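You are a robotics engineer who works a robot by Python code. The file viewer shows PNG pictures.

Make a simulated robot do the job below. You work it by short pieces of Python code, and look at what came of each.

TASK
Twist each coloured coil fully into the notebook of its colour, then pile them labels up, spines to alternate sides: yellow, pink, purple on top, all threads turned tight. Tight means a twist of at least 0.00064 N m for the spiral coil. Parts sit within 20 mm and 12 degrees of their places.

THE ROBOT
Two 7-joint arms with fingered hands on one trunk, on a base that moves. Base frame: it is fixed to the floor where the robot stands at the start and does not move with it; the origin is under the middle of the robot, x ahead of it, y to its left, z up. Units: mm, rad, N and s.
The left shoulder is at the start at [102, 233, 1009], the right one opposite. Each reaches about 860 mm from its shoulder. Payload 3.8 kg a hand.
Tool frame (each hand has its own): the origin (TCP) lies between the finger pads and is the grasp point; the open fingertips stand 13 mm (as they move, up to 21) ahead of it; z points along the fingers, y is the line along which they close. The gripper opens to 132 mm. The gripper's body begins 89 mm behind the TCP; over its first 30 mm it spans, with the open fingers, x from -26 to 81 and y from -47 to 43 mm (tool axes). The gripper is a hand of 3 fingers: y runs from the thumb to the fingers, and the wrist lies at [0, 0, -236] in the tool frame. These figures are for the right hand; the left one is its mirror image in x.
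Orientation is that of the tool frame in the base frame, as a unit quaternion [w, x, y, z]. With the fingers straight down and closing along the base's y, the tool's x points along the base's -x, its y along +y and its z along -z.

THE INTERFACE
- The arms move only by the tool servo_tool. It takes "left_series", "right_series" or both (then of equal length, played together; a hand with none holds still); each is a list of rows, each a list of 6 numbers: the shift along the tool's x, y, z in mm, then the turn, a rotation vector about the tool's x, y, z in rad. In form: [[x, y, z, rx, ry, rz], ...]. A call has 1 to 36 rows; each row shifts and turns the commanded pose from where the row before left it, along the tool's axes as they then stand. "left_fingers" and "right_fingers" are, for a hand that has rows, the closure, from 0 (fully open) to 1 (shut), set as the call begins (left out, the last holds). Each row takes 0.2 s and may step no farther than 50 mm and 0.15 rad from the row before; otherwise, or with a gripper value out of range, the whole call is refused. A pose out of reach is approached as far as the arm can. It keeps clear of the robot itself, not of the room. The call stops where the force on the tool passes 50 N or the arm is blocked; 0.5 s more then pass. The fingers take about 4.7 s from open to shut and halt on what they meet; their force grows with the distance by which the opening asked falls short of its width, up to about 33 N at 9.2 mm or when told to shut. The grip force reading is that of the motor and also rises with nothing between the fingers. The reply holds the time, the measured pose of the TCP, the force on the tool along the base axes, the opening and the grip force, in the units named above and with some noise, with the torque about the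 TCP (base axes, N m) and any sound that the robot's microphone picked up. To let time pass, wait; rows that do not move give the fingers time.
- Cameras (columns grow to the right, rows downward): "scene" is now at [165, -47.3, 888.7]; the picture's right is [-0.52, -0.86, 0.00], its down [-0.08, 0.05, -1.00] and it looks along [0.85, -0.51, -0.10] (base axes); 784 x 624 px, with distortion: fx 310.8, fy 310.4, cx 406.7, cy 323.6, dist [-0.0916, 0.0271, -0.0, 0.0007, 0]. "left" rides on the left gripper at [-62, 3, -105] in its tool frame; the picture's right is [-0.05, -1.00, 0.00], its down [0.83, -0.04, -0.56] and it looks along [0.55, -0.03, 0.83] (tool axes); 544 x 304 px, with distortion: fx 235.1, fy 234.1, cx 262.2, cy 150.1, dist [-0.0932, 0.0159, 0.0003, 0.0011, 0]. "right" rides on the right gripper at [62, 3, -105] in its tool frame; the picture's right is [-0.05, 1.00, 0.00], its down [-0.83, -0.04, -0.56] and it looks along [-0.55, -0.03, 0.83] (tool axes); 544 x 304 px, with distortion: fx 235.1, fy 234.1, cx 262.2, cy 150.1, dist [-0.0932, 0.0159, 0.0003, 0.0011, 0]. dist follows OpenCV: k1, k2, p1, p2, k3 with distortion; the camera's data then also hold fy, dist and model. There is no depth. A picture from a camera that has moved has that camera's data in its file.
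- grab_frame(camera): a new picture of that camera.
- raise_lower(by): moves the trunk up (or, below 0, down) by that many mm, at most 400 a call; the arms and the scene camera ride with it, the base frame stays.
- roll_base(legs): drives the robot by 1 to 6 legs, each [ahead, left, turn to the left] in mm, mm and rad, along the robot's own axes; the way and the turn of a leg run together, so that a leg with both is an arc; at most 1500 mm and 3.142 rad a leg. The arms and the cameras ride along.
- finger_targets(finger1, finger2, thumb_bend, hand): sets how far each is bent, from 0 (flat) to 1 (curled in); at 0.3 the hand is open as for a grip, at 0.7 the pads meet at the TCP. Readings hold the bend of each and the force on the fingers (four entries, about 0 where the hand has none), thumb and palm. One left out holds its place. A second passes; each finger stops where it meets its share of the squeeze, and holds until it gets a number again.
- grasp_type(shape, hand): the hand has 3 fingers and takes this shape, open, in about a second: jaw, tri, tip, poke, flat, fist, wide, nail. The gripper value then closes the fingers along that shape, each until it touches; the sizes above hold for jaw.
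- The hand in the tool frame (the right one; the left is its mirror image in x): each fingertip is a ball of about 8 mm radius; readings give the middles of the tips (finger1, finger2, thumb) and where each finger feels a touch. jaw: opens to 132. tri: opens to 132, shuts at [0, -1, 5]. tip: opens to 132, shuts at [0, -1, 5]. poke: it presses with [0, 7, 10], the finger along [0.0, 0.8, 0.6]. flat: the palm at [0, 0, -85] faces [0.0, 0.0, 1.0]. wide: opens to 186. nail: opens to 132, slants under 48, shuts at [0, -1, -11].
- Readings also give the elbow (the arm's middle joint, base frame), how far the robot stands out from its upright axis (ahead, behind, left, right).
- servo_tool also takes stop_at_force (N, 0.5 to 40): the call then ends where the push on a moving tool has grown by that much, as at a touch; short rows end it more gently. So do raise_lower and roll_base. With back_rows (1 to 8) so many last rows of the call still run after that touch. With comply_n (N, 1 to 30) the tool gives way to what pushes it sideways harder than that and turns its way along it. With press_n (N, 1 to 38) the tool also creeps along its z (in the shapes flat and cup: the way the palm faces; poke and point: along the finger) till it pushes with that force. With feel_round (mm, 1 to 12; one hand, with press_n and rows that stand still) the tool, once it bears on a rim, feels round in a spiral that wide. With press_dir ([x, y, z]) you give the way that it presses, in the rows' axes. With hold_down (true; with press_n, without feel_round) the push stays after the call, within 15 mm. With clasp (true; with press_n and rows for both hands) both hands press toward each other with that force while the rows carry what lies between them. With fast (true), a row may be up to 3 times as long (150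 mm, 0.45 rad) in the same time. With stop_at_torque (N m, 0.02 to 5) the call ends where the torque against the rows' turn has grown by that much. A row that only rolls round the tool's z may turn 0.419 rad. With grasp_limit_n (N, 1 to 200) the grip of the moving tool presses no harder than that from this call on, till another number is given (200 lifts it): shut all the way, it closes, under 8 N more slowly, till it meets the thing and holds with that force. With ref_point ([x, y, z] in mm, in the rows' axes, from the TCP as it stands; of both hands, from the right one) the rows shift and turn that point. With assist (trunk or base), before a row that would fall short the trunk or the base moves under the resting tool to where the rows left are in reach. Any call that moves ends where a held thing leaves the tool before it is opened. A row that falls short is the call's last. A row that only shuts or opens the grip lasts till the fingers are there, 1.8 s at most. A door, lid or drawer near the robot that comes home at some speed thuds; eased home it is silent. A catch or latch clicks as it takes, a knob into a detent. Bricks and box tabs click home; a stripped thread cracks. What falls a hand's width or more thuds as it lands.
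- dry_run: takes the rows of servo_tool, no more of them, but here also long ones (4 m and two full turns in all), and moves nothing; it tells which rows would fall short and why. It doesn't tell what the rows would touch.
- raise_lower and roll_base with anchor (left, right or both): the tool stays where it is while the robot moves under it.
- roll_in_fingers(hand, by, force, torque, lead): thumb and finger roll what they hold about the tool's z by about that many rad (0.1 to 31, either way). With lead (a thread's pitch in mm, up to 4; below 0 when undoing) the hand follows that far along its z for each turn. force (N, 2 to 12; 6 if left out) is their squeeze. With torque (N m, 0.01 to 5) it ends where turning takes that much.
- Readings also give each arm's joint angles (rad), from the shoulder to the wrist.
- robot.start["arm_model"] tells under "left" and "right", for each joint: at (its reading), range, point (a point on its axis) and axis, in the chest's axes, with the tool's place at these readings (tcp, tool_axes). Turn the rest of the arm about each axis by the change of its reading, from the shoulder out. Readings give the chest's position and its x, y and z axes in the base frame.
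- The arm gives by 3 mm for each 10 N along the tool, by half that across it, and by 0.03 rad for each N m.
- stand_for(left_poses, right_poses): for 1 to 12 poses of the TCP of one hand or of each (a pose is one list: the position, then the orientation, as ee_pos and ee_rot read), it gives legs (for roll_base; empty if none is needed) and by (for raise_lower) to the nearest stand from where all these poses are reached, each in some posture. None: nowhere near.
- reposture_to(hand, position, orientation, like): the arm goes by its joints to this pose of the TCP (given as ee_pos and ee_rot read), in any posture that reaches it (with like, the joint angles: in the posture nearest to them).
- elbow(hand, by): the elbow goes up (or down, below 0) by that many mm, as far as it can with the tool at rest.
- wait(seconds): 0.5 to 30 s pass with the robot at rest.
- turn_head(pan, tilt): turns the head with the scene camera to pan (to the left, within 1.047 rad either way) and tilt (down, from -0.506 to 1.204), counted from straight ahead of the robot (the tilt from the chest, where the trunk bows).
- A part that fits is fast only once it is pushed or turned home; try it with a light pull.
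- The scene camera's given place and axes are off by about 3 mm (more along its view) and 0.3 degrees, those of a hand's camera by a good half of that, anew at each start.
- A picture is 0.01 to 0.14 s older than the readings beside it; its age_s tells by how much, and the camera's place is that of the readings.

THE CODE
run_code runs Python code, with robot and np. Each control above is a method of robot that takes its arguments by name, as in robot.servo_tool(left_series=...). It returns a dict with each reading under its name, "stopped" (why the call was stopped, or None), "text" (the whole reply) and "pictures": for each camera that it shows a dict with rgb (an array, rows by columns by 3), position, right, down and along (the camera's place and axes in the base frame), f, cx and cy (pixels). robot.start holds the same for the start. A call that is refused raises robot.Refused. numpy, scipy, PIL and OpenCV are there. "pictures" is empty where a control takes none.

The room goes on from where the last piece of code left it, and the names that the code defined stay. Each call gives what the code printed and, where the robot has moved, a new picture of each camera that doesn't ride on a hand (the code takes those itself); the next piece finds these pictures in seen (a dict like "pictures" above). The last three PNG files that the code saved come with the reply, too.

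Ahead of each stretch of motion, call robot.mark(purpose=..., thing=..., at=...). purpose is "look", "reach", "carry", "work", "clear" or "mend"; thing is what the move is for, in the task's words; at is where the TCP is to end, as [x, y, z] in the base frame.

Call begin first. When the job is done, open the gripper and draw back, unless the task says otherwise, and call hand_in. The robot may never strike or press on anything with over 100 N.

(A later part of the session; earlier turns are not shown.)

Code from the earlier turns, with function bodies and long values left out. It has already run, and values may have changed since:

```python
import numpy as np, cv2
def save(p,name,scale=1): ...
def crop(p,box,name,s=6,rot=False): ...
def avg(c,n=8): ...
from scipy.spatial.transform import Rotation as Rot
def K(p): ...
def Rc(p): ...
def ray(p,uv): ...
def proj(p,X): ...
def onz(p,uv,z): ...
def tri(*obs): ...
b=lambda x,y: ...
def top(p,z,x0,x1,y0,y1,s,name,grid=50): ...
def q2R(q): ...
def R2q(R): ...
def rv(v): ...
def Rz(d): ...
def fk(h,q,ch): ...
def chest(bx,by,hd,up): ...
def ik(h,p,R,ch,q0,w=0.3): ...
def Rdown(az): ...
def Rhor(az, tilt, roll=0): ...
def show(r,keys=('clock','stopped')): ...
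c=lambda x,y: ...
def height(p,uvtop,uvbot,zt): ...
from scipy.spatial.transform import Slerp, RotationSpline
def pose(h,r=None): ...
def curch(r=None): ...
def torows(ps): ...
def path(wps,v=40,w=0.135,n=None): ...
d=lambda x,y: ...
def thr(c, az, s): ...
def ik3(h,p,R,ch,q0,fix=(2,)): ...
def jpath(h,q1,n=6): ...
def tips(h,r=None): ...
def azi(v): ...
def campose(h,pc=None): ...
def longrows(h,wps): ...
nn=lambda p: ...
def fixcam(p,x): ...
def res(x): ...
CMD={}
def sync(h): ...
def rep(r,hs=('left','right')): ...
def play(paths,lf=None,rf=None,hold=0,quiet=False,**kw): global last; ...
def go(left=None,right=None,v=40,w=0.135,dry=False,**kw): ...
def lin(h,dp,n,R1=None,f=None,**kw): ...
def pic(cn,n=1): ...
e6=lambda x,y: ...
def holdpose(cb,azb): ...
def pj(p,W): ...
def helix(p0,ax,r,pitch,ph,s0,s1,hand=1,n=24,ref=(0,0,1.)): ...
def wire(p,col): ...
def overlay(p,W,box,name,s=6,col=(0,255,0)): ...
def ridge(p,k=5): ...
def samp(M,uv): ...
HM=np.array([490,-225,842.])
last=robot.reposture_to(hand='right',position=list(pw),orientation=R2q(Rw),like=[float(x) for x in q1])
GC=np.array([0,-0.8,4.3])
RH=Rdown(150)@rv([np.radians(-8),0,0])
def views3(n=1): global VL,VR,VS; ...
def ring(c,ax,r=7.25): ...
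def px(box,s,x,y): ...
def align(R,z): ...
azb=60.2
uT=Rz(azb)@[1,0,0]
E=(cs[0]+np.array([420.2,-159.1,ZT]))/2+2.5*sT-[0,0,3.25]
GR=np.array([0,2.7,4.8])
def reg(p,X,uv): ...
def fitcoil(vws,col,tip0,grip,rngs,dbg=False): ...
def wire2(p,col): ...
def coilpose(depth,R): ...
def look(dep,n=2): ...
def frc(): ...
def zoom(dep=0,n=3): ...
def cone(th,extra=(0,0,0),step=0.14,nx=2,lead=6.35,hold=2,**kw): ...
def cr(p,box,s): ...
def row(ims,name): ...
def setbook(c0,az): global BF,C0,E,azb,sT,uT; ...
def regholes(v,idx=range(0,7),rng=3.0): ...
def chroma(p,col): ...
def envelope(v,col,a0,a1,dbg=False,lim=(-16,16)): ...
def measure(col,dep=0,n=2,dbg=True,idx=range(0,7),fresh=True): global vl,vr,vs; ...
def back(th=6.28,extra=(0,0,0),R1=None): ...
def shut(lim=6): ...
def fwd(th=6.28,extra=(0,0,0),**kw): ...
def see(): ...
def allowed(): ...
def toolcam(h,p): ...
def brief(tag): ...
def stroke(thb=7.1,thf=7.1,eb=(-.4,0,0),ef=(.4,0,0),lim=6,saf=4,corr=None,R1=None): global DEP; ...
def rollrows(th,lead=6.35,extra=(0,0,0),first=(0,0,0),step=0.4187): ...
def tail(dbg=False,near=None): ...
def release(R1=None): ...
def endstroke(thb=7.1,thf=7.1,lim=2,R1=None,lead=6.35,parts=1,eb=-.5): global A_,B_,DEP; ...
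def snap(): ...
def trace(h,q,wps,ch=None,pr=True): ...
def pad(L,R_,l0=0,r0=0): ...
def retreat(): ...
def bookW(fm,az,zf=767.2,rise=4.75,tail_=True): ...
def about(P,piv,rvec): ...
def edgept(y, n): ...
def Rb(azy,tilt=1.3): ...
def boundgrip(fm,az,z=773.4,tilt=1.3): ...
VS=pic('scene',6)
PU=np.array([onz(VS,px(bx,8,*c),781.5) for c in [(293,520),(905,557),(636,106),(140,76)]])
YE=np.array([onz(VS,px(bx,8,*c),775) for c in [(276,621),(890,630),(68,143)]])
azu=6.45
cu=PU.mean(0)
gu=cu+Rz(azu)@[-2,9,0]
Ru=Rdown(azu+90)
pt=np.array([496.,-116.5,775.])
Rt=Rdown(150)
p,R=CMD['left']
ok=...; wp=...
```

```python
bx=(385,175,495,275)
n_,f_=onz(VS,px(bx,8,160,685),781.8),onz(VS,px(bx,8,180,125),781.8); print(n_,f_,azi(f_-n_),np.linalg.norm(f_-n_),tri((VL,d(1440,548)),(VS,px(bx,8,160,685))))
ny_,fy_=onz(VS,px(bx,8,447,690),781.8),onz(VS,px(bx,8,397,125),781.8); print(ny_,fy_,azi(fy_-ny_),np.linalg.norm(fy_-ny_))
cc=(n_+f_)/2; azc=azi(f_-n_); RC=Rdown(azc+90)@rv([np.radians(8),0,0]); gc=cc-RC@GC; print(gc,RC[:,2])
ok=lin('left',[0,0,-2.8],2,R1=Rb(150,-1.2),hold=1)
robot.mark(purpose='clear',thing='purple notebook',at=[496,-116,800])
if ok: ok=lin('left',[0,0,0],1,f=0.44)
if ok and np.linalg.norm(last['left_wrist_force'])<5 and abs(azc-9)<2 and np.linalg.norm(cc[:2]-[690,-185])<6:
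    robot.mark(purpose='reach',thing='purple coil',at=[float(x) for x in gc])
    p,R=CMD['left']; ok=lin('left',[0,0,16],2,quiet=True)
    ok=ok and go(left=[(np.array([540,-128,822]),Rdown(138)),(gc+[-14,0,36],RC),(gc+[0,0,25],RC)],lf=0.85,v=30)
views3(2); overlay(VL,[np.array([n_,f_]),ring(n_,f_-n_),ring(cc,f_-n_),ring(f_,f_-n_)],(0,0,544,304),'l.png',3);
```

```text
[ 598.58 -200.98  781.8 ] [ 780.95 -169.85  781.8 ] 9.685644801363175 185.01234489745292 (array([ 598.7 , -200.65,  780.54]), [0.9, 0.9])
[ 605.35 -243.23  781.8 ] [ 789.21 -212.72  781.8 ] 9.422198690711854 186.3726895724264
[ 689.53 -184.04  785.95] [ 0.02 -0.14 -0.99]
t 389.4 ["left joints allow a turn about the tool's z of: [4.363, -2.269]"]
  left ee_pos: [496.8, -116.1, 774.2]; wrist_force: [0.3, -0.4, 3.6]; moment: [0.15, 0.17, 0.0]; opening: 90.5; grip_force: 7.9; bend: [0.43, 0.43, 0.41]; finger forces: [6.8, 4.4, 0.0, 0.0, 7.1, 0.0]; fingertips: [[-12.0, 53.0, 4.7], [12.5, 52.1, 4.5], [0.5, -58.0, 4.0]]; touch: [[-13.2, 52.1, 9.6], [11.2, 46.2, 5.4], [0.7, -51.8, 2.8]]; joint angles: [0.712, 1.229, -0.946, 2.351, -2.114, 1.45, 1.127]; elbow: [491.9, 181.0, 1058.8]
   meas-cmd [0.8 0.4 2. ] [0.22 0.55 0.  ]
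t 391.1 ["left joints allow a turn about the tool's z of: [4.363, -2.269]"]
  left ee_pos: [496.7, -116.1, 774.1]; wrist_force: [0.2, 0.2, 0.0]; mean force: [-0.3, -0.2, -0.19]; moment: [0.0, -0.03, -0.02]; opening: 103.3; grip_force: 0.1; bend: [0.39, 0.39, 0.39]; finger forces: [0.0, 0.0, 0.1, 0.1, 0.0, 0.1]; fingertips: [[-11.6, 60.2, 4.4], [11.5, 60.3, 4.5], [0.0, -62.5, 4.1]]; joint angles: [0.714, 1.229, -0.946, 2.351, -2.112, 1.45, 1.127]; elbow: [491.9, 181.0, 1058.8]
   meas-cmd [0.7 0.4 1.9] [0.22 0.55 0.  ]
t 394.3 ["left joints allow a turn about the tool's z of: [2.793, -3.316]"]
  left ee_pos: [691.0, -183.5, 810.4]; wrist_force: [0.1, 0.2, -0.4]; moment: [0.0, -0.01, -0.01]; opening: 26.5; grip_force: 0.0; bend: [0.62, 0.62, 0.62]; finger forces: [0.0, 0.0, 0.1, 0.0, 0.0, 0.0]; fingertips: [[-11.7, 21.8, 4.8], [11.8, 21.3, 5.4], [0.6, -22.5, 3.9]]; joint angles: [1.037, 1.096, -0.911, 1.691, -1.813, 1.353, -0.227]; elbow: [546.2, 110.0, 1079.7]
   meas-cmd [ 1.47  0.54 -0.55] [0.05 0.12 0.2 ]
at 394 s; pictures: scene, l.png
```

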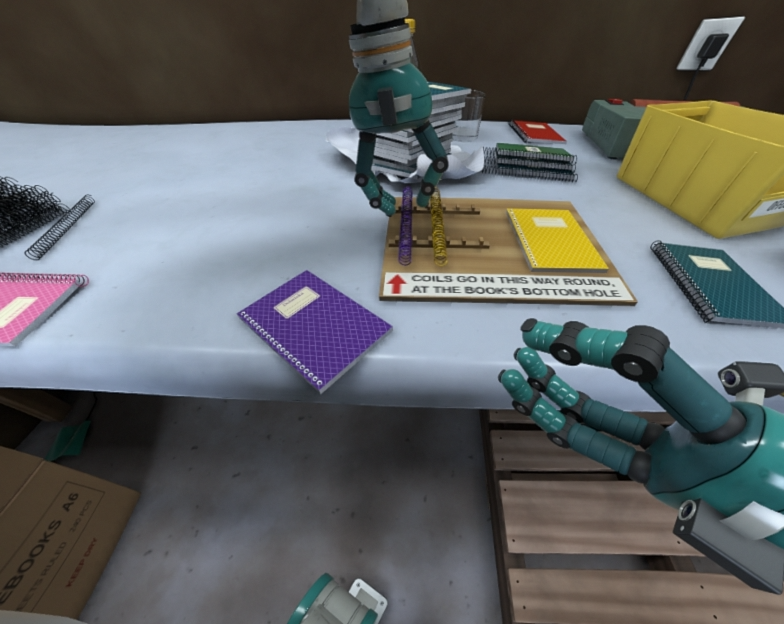

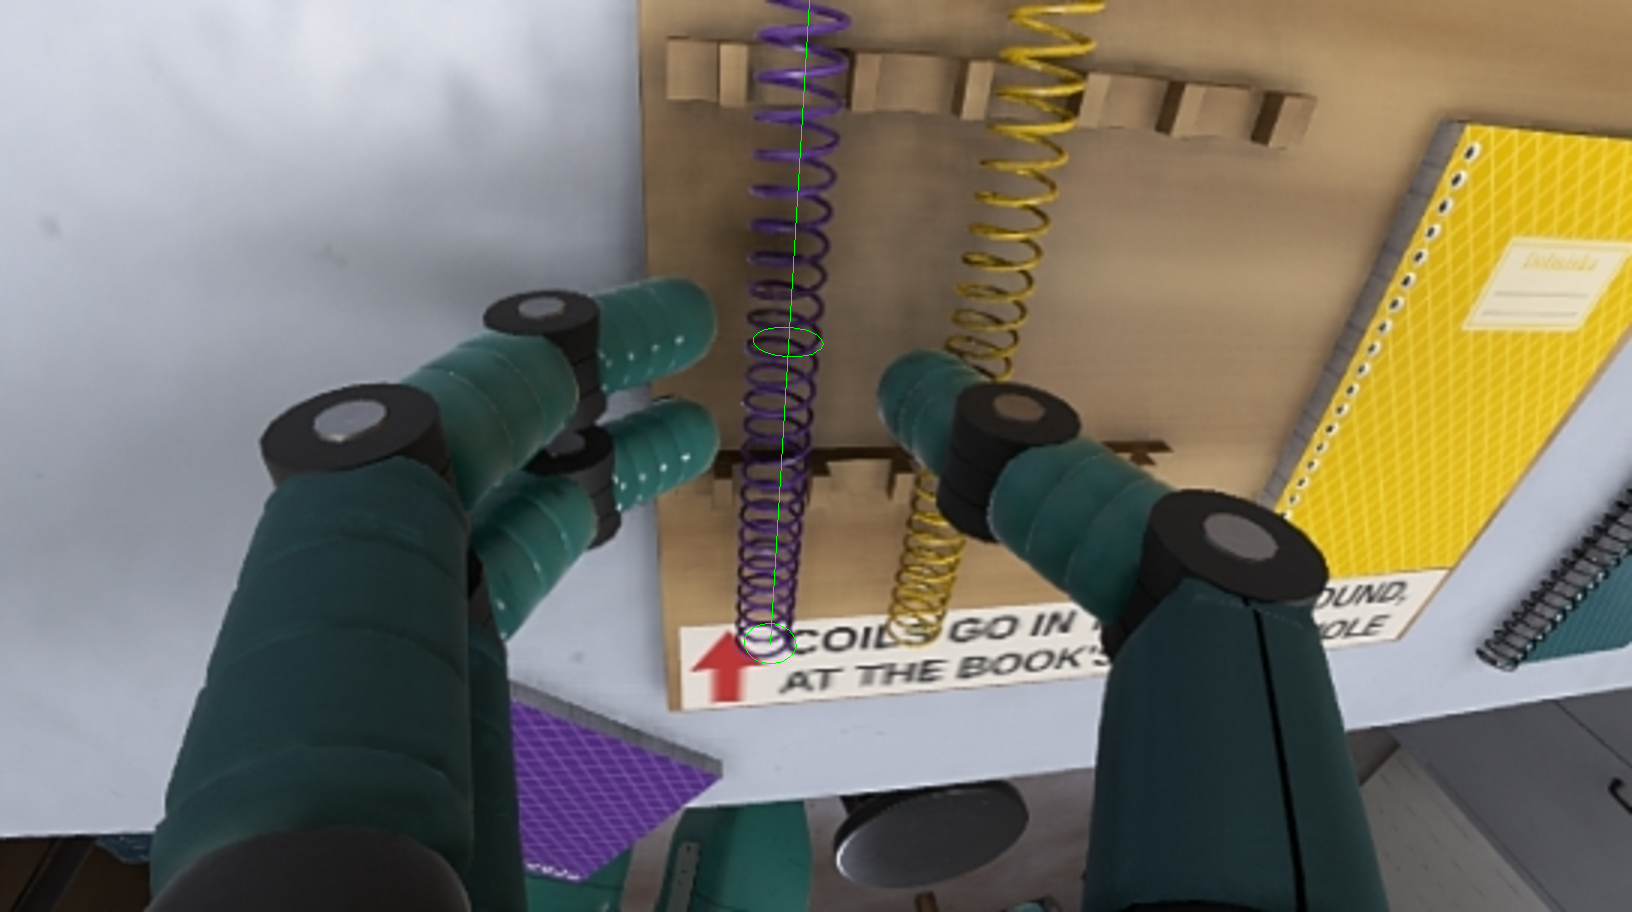

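```python
VS_PU=VS
sync('left'); p,R=CMD['left']; gc2=gc+[0,0.4,0]
ok=play({'left':[(p,R)]+[(gc2+[0,0,dz],RC) for dz in (19,11,4,0)]},lf=0.87,hold=1)
if ok and max(last['left_finger forces'])<1:
    ok=lin('left',[0,0,0],1,f=1.0,grasp_limit_n=8); v0=pic('left')
    if ok and last['left_finger forces'][4]>3:
        robot.mark(purpose='carry',thing='purple coil',at=[float(x) for x in HM-RH@GC])
        p,R=CMD['left']; wp=[(p+[0,0,22],R),(np.array([625,-205,834]),Rdown(116)@rv([np.radians(3),0,0])),(HM-RH@GC,RH)]
        if go(left=wp,v=30,dry=True): ok=go(left=wp,v=30,hold=1)
    save(v0,'a.png',2)
views3(3); save(VL,'l.png',2); save(VR,'r.png',2); print(HM,pose('right'))
```

```text
t 395.5 ["left joints allow a turn about the tool's z of: [2.793, -3.84]"]
  left ee_pos: [689.2, -183.1, 784.2]; wrist_force: [-0.3, 0.9, -0.3]; moment: [0.04, 0.0, 0.03]; opening: 23.4; grip_force: 0.0; bend: [0.63, 0.63, 0.63]; finger forces: [0.7, 0.1, 0.1, 0.0, 0.0, 0.0]; fingertips: [[-11.2, 19.5, 4.7], [12.9, 19.3, 5.5], [0.1, -20.8, 4.0]]; touch: [[-11.9, 18.3, 15.3], -, -]; joint angles: [1.007, 1.068, -0.932, 1.665, -1.85, 1.311, -0.241]; elbow: [546.1, 110.4, 1065.4]
   meas-cmd [-0.33  0.54 -1.75] [-0.06  0.08 -0.26]
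t 396.7 ["left joints allow a turn about the tool's z of: [2.793, -3.84]"]
  left ee_pos: [689.1, -183.1, 783.9]; wrist_force: [0.2, -0.2, -0.4]; mean force: [-0.21, -0.29, 0.23]; moment: [0.01, -0.02, 0.01]; opening: 12.9; grip_force: 7.9; bend: [0.66, 0.66, 0.66]; finger forces: [3.5, 3.1, 0.0, 0.0, 6.7, 0.0]; fingertips: [[-11.9, 14.6, 5.2], [11.4, 14.4, 5.3], [-0.1, -14.9, 4.6]]; touch: [[-11.1, 8.0, 4.7], [12.0, 8.8, 4.8], [-0.8, -8.3, 3.2]]; joint angles: [1.005, 1.068, -0.934, 1.665, -1.85, 1.311, -0.241]; elbow: [546.1, 110.4, 1065.4]
   meas-cmd [-0.43  0.54 -2.05] [-0.06  0.08 -0.26]
9 every row is in reach
left fingertips at the last pose, as now bent (base frame): [[482.0, -207.0, 843.0], [470.0, -228.0, 843.0], [501.0, -232.0, 840.0]]
t 399.1 ["left joints allow a turn about the tool's z of: [4.363, -1.745]"]
  left ee_pos: [489.5, -223.7, 845.6]; wrist_force: [0.3, 0.5, -0.3]; moment: [0.0, 0.02, 0.02]; opening: 13.3; grip_force: 8.0; bend: [0.67, 0.66, 0.66]; finger forces: [3.8, 3.3, 0.0, 0.1, 6.8, 0.1]; fingertips: [[-11.9, 14.6, 5.2], [11.4, 14.4, 5.3], [-0.1, -14.9, 4.6]]; touch: [[-11.4, 8.8, 5.7], [12.1, 7.6, 5.0], [-0.3, -8.4, 2.9]]; joint angles: [1.131, 0.922, -1.018, 2.176, -1.766, 1.707, 1.306]; elbow: [560.9, 53.1, 1060.4]
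   meas-cmd [-0.33  1.2  -0.77] [ 0.14 -0.14 -0.41]
[ 490. -225.  842.] (array([ 434.1, -319.5,  843. ]), array([[ 0.86,  0.12,  0.5 ],
       [-0.5 , -0.07,  0.87],
       [ 0.14, -0.99, -0.  ]]))
at 399 s; pictures: scene, a.png, l.png, r.png
```

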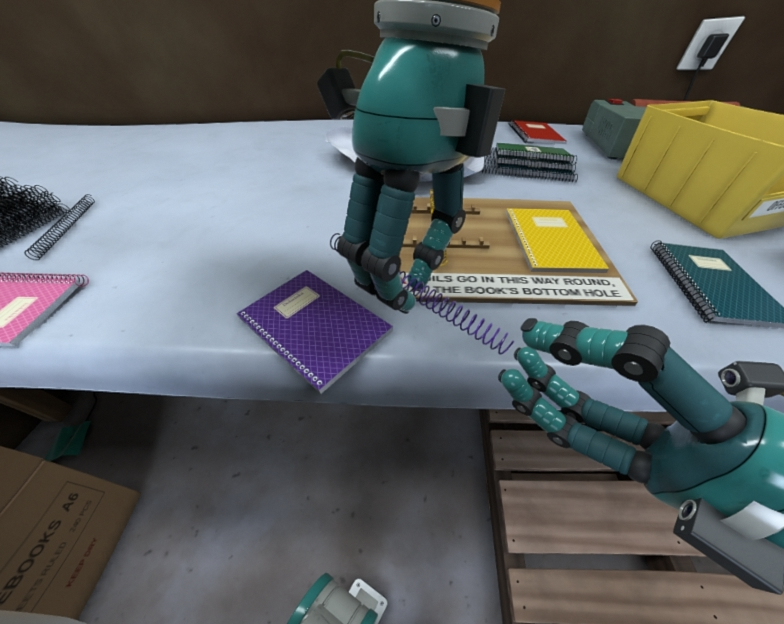

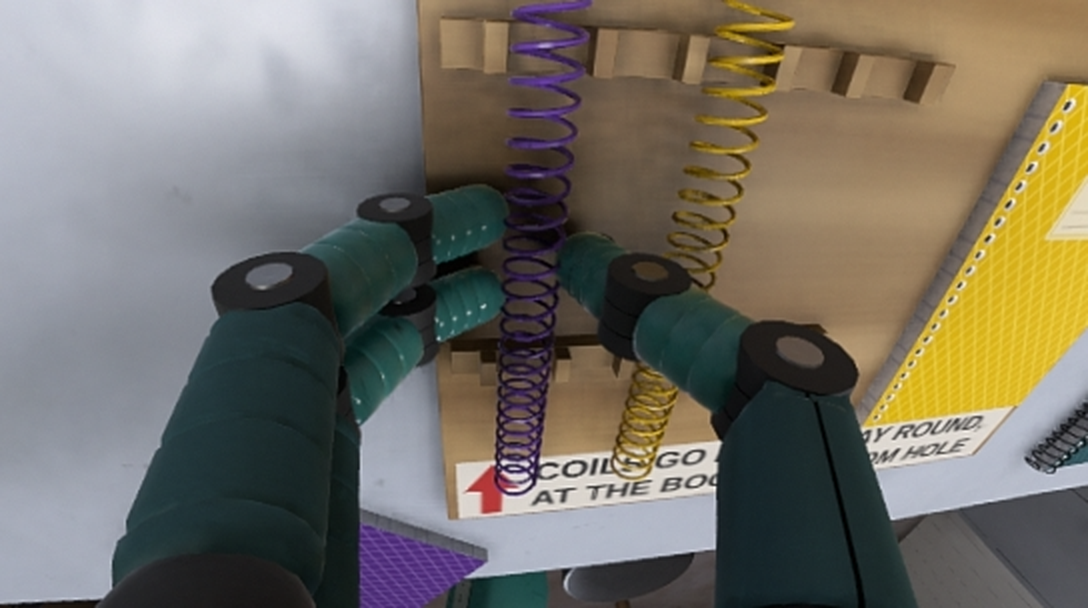

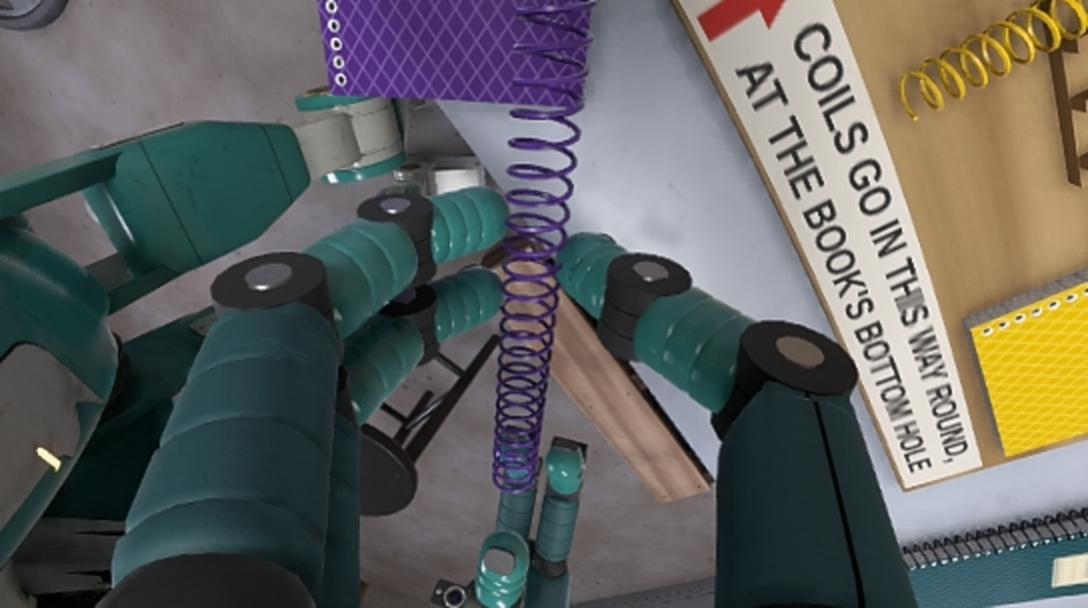

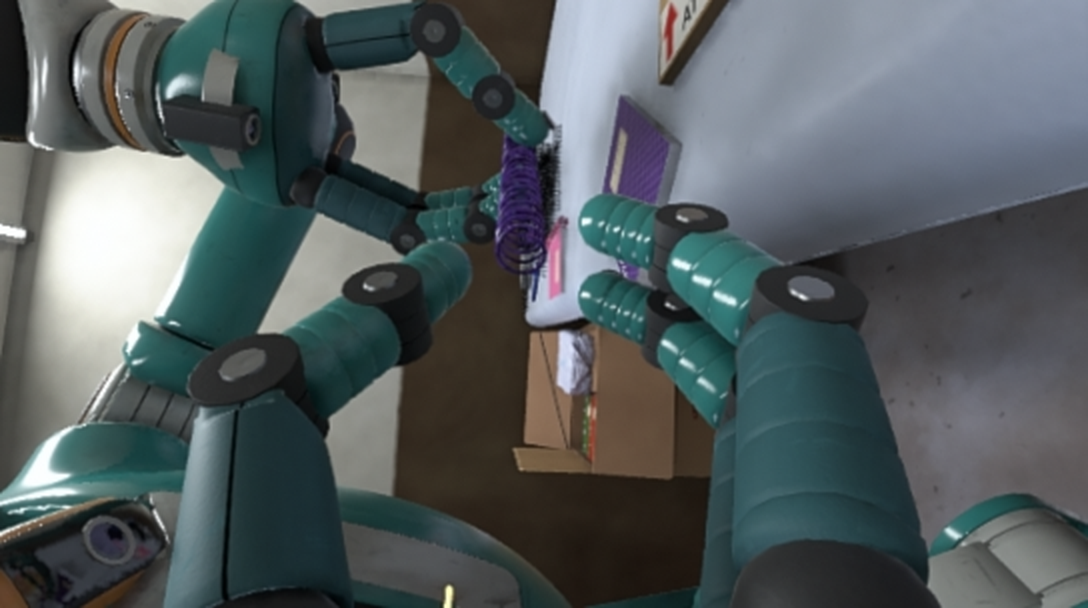

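```python
sync('left'); sync('right'); p,R=CMD['left']; ax=-R[:,0]
tl,e=tri((VL,(257.5,239)),(VR,(260,125)),(VS,(506,345))); print(tl,e,p+R@[92,-.3,3],ax,CMD['right'][0]+CMD['right'][1]@GR)
Wc=[ring(tl,ax),ring(tl+184*ax,ax),np.array([tl,tl+92*ax,tl+184*ax])]
row([overlay(VL,Wc,(235,190,285,260),None,8),overlay(VR,Wc,(235,70,285,145),None,8),overlay(VS,Wc,(465,305,535,375),None,8)],'a.png')
overlay(VS,Wc,(310,215,530,375),'b.png',5)
crop(VS_PU,(230,260,400,400),'c.png',7)
```

```text
[ 440.94 -301.94  842.53] [0.3, 0.3, 0.2] [ 441.81 -303.44  842.21] [0.51 0.86 0.  ] [ 436.75 -315.66  840.07]
at 399 s; pictures: a.png, b.png, c.png
```

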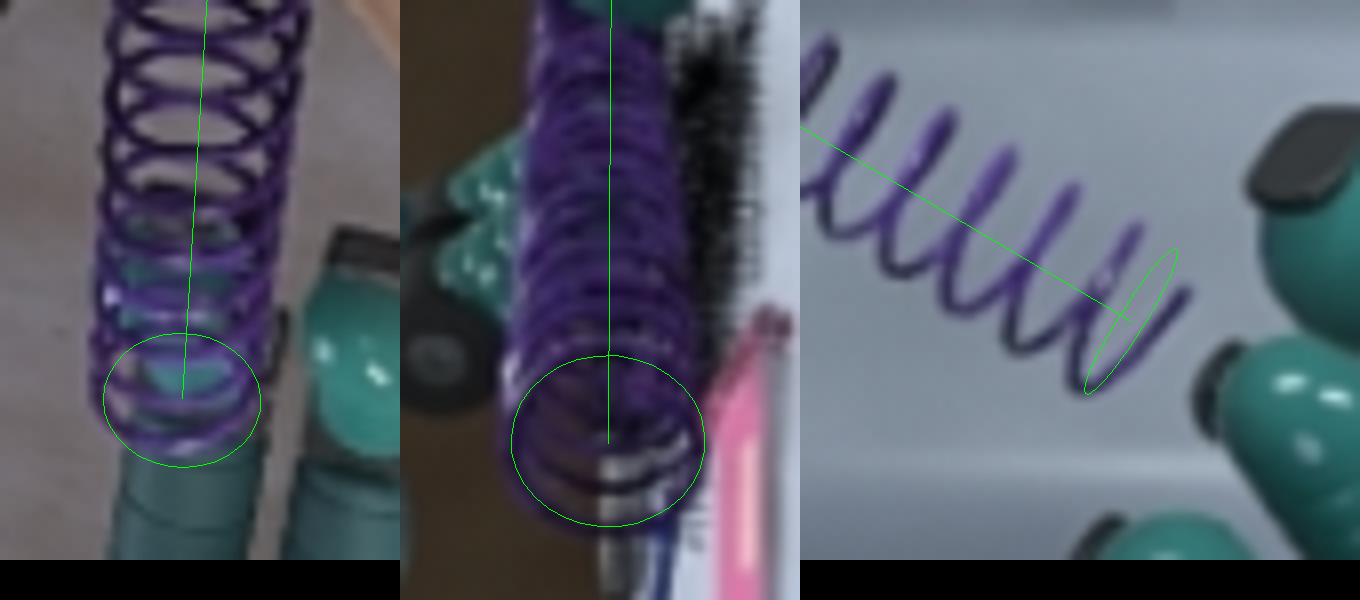

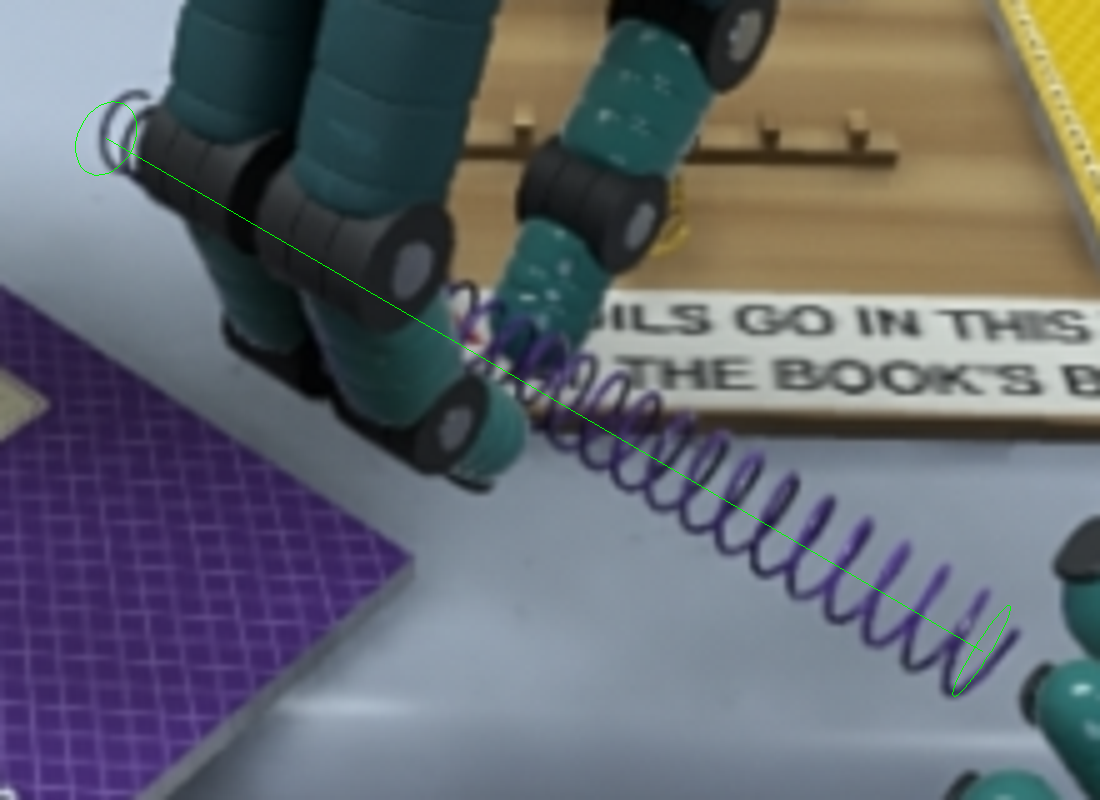

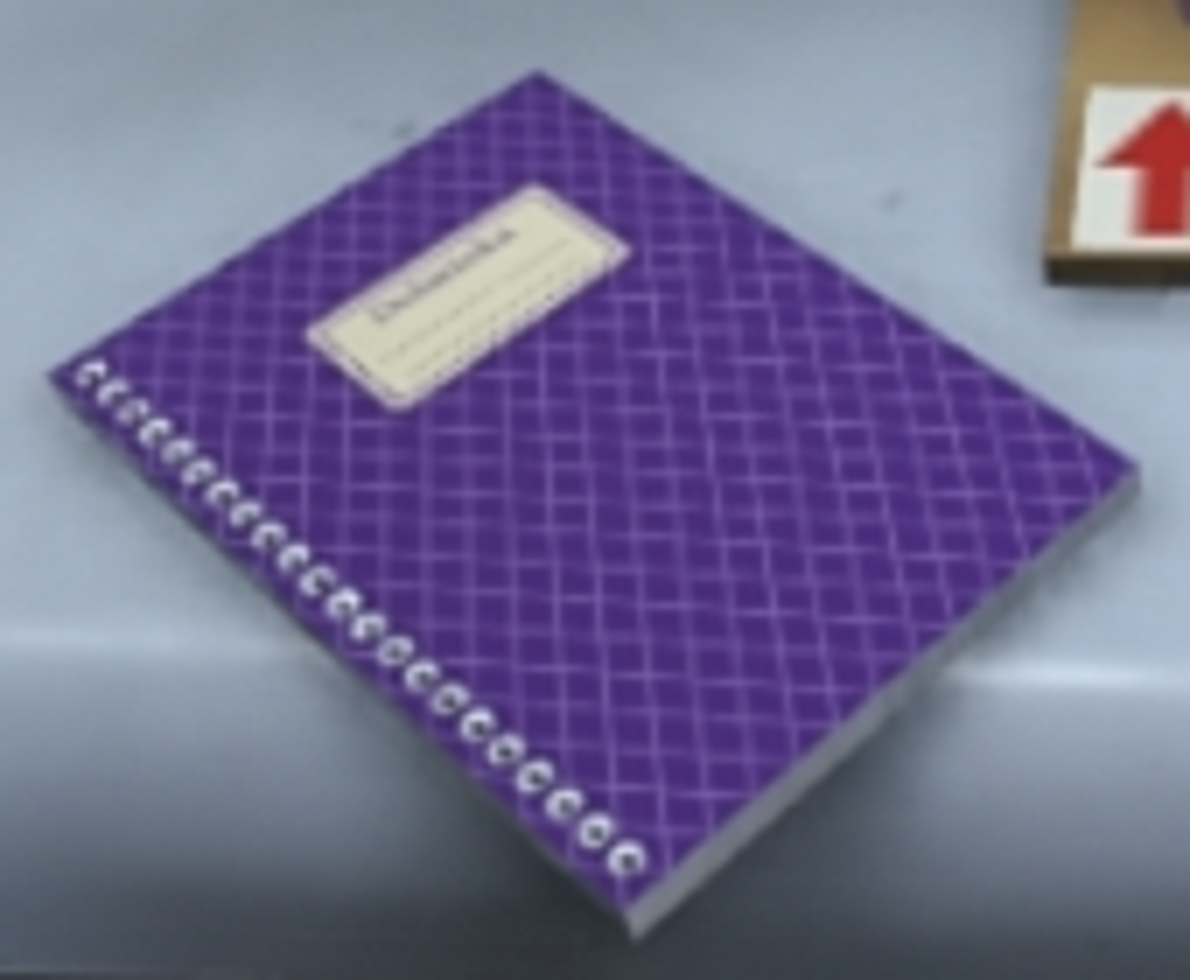

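```python
bx=(230,260,400,400)
BK=np.array([onz(VS_PU,px(bx,7,*c),767.2) for c in [(626,908),(1140,466),(537,70),(46,373)]]); az_=(azi(BK[3]-BK[0])+azi(BK[2]-BK[1]))/2
print(BK,BK.mean(0),azi(BK[3]-BK[0]),azi(BK[2]-BK[1]),np.linalg.norm(BK[1]-BK[0]),np.linalg.norm(BK[3]-BK[0]),onz(VL,(165.3,46.7),767.2))
setbook(BK[0],az_); COL='purple'; print(E,nn(E))
def handover(tl,ax):
    p,R=CMD['right']; R1=align(R,ax); g=tl+7*ax; tp=g-R1@GR
    robot.mark(purpose='reach',thing=COL+' coil',at=[float(x) for x in tp])
    ok=play({'right':[(p,R),(tp-14*ax,R1),(tp-5*ax,R1),(tp,R1)]},hold=1)
    if ok and max(last['right_finger forces'])<1:
        p,R=CMD['right']; ok=play({'right':[(p,R)]*2},rf=1.0,grasp_limit_n=8); rep(last,['left'])
    return ok and last['right_finger forces'][4]>3
ok=handover(tl+[-.25,.15,.2],ax)
if ok:
    robot.mark(purpose='clear',thing='purple coil',at=[float(x) for x in CMD['left'][0]+[0,0,26]])
    p,R=CMD['left']; ok=play({'left':[(p,R),(p,R),(p+[0,0,4],R),(p+[2,3,15],R),(p+[4,7,26],R)]},lf=0.47)
views3(3); p,R=pose('right'); TIP=np.array([0,2.7,178.8]); tp=p+R@TIP
Wc=[ring(tp,R[:,2]),np.array([p+R@GR,tp])]
overlay(VS,Wc,(310,215,530,375),'b.png',5); overlay(VR,Wc,(200,20,330,170),'r.png',6); overlay(VL,Wc,(0,0,544,304),'l.png',2);
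```

```text
[[ 422.2  -157.75  767.2 ]
 [ 506.38 -205.91  767.2 ]
 [ 577.53  -80.38  767.2 ]
 [ 493.43  -31.97  767.2 ]] [ 499.89 -119.    767.2 ] 60.477513859020256 60.45866926546058 96.98194469247892 144.5514191896195 [ 421.92 -157.35  767.2 ]
[ 420.03 -156.52  763.95] -19.634220632413474
t 400.0 ["right joints allow a turn about the tool's z of: [6.283, -1.396]"]
  right ee_pos: [441.7, -298.4, 845.6]; wrist_force: [-0.4, 1.2, 0.3]; moment: [0.02, -0.01, 0.02]; opening: 29.3; grip_force: 0.1; bend: [0.61, 0.61, 0.61]; finger forces: [0.0, 0.0, 0.0, 0.0, 0.1, 0.0]; fingertips: [[12.2, 21.7, 5.1], [-11.7, 22.9, 5.1], [1.2, -23.6, 4.3]]; joint angles: [0.367, 0.635, -0.817, 1.899, -0.942, 0.501, -1.841]; elbow: [61.0, -640.9, 891.7]
   meas-cmd [0.22 1.3  0.2 ] [-0.18  0.1  -0.12]
t 401.7 ["right joints allow a turn about the tool's z of: [6.283, -1.396]"]
  right ee_pos: [441.7, -298.5, 845.6]; wrist_force: [0.7, -0.5, 0.6]; mean force: [-0.08, -0.25, -0.06]; moment: [-0.01, 0.0, -0.01]; opening: 7.0; grip_force: 5.9; bend: [0.68, 0.69, 0.67]; finger forces: [4.0, 2.1, 0.1, 0.0, 5.3, 0.0]; fingertips: [[12.3, 10.5, 5.5], [-11.3, 10.9, 4.6], [0.2, -13.9, 3.8]]; touch: [[6.6, 6.8, 6.7], [-6.3, 7.5, 4.8], [-0.1, -6.8, 3.7]]; joint angles: [0.367, 0.635, -0.817, 1.899, -0.941, 0.501, -1.841]; elbow: [61.9, -641.1, 890.3]
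   meas-cmd [0.22 1.2  0.2 ] [-0.16  0.18 -0.2 ]
t 401.7 ["right joints allow a turn about the tool's z of: [6.283, -1.396]"]
  left ee_pos: [489.7, -223.7, 845.7]; wrist_force: [0.0, 0.1, 0.1]; mean force: [0.14, 0.2, 0.13]; moment: [-0.02, -0.05, 0.0]; opening: 13.3; grip_force: 7.8; bend: [0.67, 0.66, 0.66]; finger forces: [3.6, 3.2, 0.0, 0.0, 6.7, 0.0]; fingertips: [[-11.9, 14.6, 5.2], [11.4, 14.4, 5.3], [-0.1, -14.9, 4.6]]; touch: [[-11.5, 8.2, 4.6], [12.1, 7.3, 4.8], [-0.5, -8.0, 2.7]]; joint angles: [1.131, 0.923, -1.016, 2.176, -1.766, 1.707, 1.304]; elbow: [563.2, 56.5, 1059.2]
   meas-cmd [1.27 0.44 0.28] [-0.04 -0.08 -0.13]
t 404.4 ["left joints allow a turn about the tool's z of: [4.189, -1.745]"]
  left ee_pos: [492.5, -217.6, 872.5]; wrist_force: [-0.7, 0.0, 0.2]; moment: [0.03, -0.04, 0.0]; opening: 97.4; grip_force: 0.0; bend: [0.4, 0.4, 0.41]; finger forces: [0.0, 0.1, 0.0, 0.0, 0.0, 0.0]; fingertips: [[-12.8, 57.1, 4.4], [11.5, 57.2, 4.7], [-0.1, -58.2, 3.7]]; joint angles: [1.161, 0.958, -0.97, 2.201, -1.696, 1.735, 1.307]; elbow: [563.8, 58.5, 1078.1]
   meas-cmd [ 0.07 -0.46  1.08] [-0.04 -0.08 -0.13]
at 404 s; pictures: scene, b.png, r.png, l.png
```

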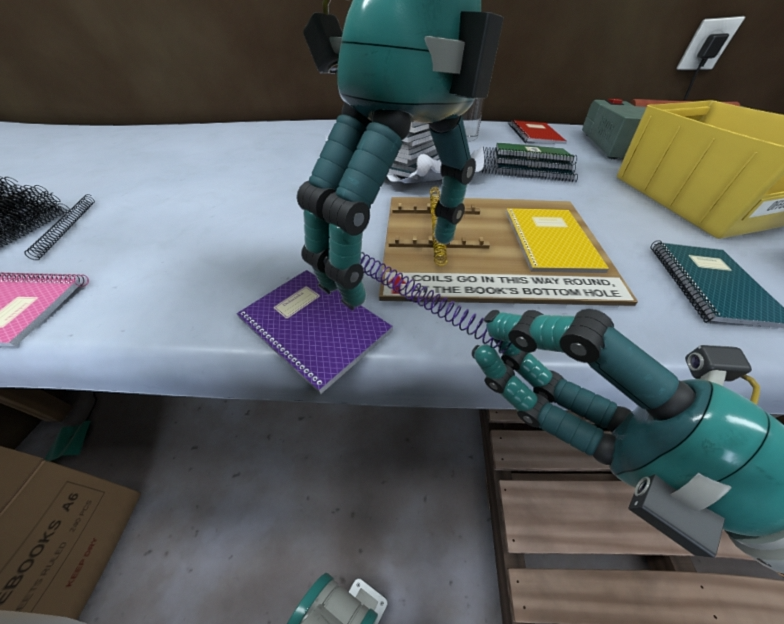

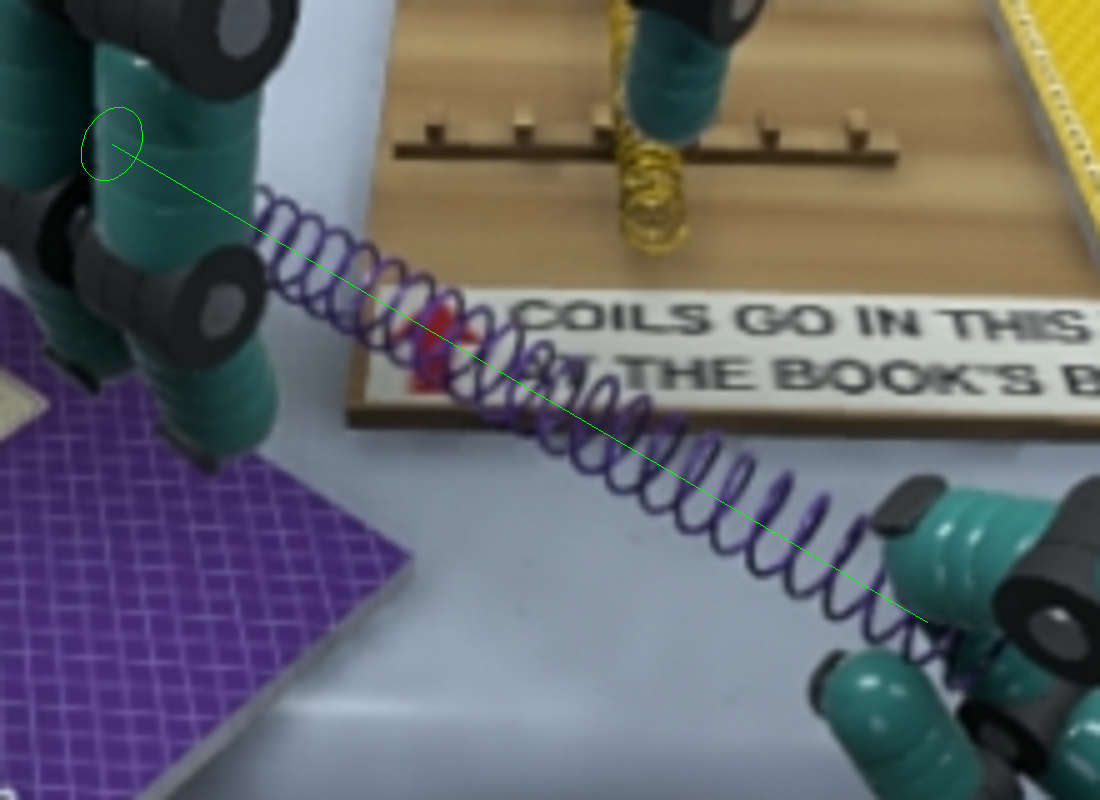

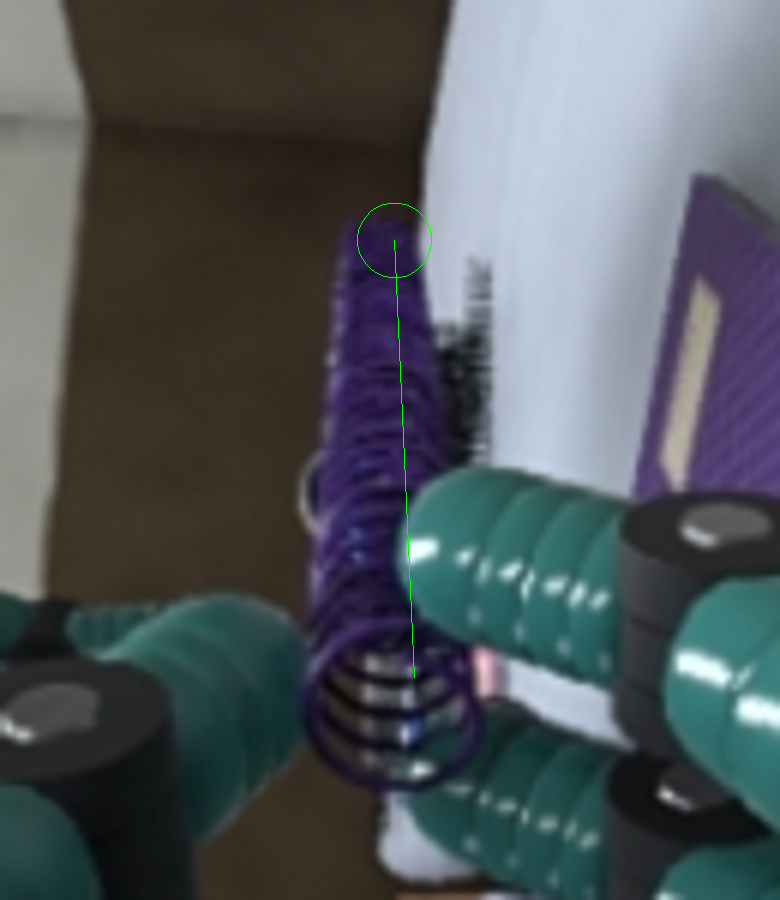

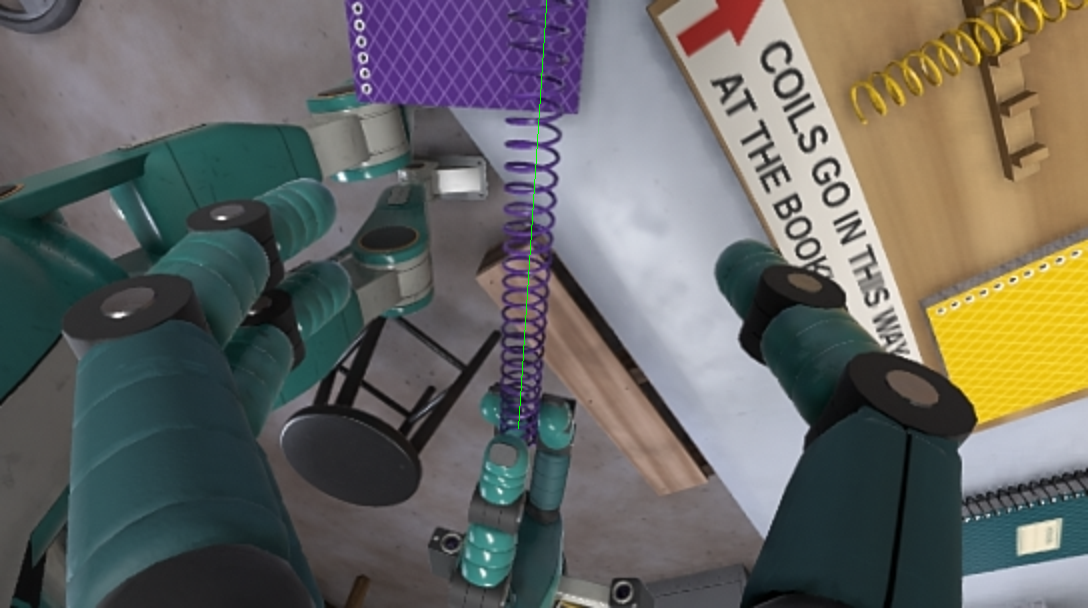

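```python
TIP=np.array([0,0.2,178.8])
def toentry(cb,dep=-5,back_=0.72):
    global hp,hR
    p,R=CMD['right']; pe,Re=coilpose(dep,R@rv([0,0,-back_]))
    hp,hR=holdpose(cb,azb); hR=hR@rv([np.radians(-0.5),0,0])
    pl,Rl=CMD['left']; sl=Slerp([0,1],Rot.from_matrix([Rl,hR])); sr=Slerp([0,1],Rot.from_matrix([R,Re]))
    L=[((pl+hp)/2+[0,0,22],sl(0.5).as_matrix()),(hp+[0,0,16],hR),(hp+[0,0,3],hR)]
    Rr=[(pe-10*uT+[0,0,12],sr(0.9).as_matrix()),(pe-7*uT+[0,0,1],Re),(pe,Re)]
    PL=path([CMD['left']]+L,25); PR=path([CMD['right']]+Rr,25,n=len(PL)-1); dm=[]
    for (a,A),(b,B) in zip(PL,PR):
        C=np.array([b+B@[0,1,z] for z in range(0,180,5)]); dm.append(min(np.linalg.norm(C-(a+A@t),axis=1).min() for t in np.array(last['left_fingertips'])))
    t=robot.dry_run(left_series=torows(PL),right_series=torows(PR))['text']; print(np.round(dm),t)
    if min(dm)<28 or 'every row is in reach' not in t: return False
    robot.mark(purpose='carry',thing=COL+' coil',at=[float(x) for x in pe])
    ok=play({'left':PL,'right':PR})
    robot.mark(purpose='work',thing=COL+' notebook',at=[float(x) for x in hp])
    return ok and lin('left',[0,0,-2.5],1,hold=4,press_n=7,hold_down=True)
ok=toentry(BK.mean(0))
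if ok: print(measure(COL,-5,n=3)); save(VL,'l.png',2); crop(VS,(230,260,440,480),'c.png',4)
```

```text
[ 61.  57.  46.  36.  35.  48.  69.  91. 111. 109. 105.  98.  91.  87.] every row is in reach
left fingertips at the last pose, as now bent (base frame): [[560.0, -86.0, 779.0], [538.0, -76.0, 780.0], [500.0, -186.0, 779.0]]
right fingertips at the last pose, as now bent (base frame): [[345.0, -318.0, 768.0], [330.0, -310.0, 750.0], [321.0, -306.0, 775.0]]
t 407.5 ["left joints allow a turn about the tool's z of: [2.618, -3.665]", "right joints allow a turn about the tool's z of: [6.283, -0.349]"]
  left ee_pos: [525.3, -132.6, 781.9]; wrist_force: [0.7, 0.0, 0.1]; moment: [0.04, 0.02, 0.02]; opening: 97.4; grip_force: 0.1; bend: [0.4, 0.4, 0.41]; finger forces: [0.1, 0.0, 0.0, 0.1, 0.0, 0.1]; fingertips: [[-12.8, 57.1, 4.4], [11.5, 57.2, 4.7], [-0.1, -58.2, 3.7]]; joint angles: [0.948, 1.218, -1.098, 2.215, -1.937, 1.422, -0.398]; elbow: [526.5, 150.2, 1084.1]
   meas-cmd [ 0.56 -0.67 -1.4 ] [ 0.09 -0.12  0.11]
  right ee_pos: [327.6, -313.9, 765.7]; wrist_force: [-0.3, -0.7, 0.0]; moment: [0.0, 0.01, 0.01]; opening: 7.2; grip_force: 5.7; bend: [0.68, 0.69, 0.67]; finger forces: [4.2, 2.3, 0.0, 0.1, 5.2, 0.0]; fingertips: [[12.3, 10.5, 5.5], [-11.6, 9.7, 4.7], [0.2, -13.9, 3.8]]; touch: [[7.3, 6.5, 5.7], [-6.4, 7.1, 4.4], [-0.9, -6.1, 3.8]]; joint angles: [-0.059, 0.55, -0.592, 1.829, -1.031, 0.843, -2.815]; elbow: [-62.4, -578.7, 880.0]
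   meas-cmd [-0.02  1.49 -0.06] [ 0.25  0.17 -0.02]
t 408.7 ["left joints allow a turn about the tool's z of: [2.618, -3.665]"]
  left ee_pos: [525.6, -132.7, 780.3]; wrist_force: [0.3, -0.1, 6.4]; mean force: [0.5, 0.28, 8.69]; still pressing with: 7; moment: [0.06, -0.13, 0.01]; opening: 98.3; grip_force: 0.1; bend: [0.4, 0.4, 0.4]; finger forces: [3.9, 0.0, 0.0, 0.0, 2.6, 0.0]; fingertips: [[-12.8, 57.1, 4.4], [11.5, 57.2, 4.7], [-0.1, -58.2, 3.7]]; touch: [[-15.6, 61.9, 14.1], -, [-4.6, -64.9, 12.9]]; joint angles: [0.942, 1.216, -1.1, 2.213, -1.95, 1.417, -0.394]; elbow: [522.7, 150.7, 1085.4]
   meas-cmd [-0.36  0.41 -0.65] [ 0.06  0.02 -0.1 ]
env -7.8 6.8 [0.63 0.78]
env -5.8 9.0 [ 0.98 -0.2 ]
book shift L [-0.48 -0.5 ] S [-1.29  0.05] coil off (s,z) [ 1.29 -1.68]
[ 1.29 -1.68]
at 409 s; pictures: scene, a.png, l.png, c.png
```

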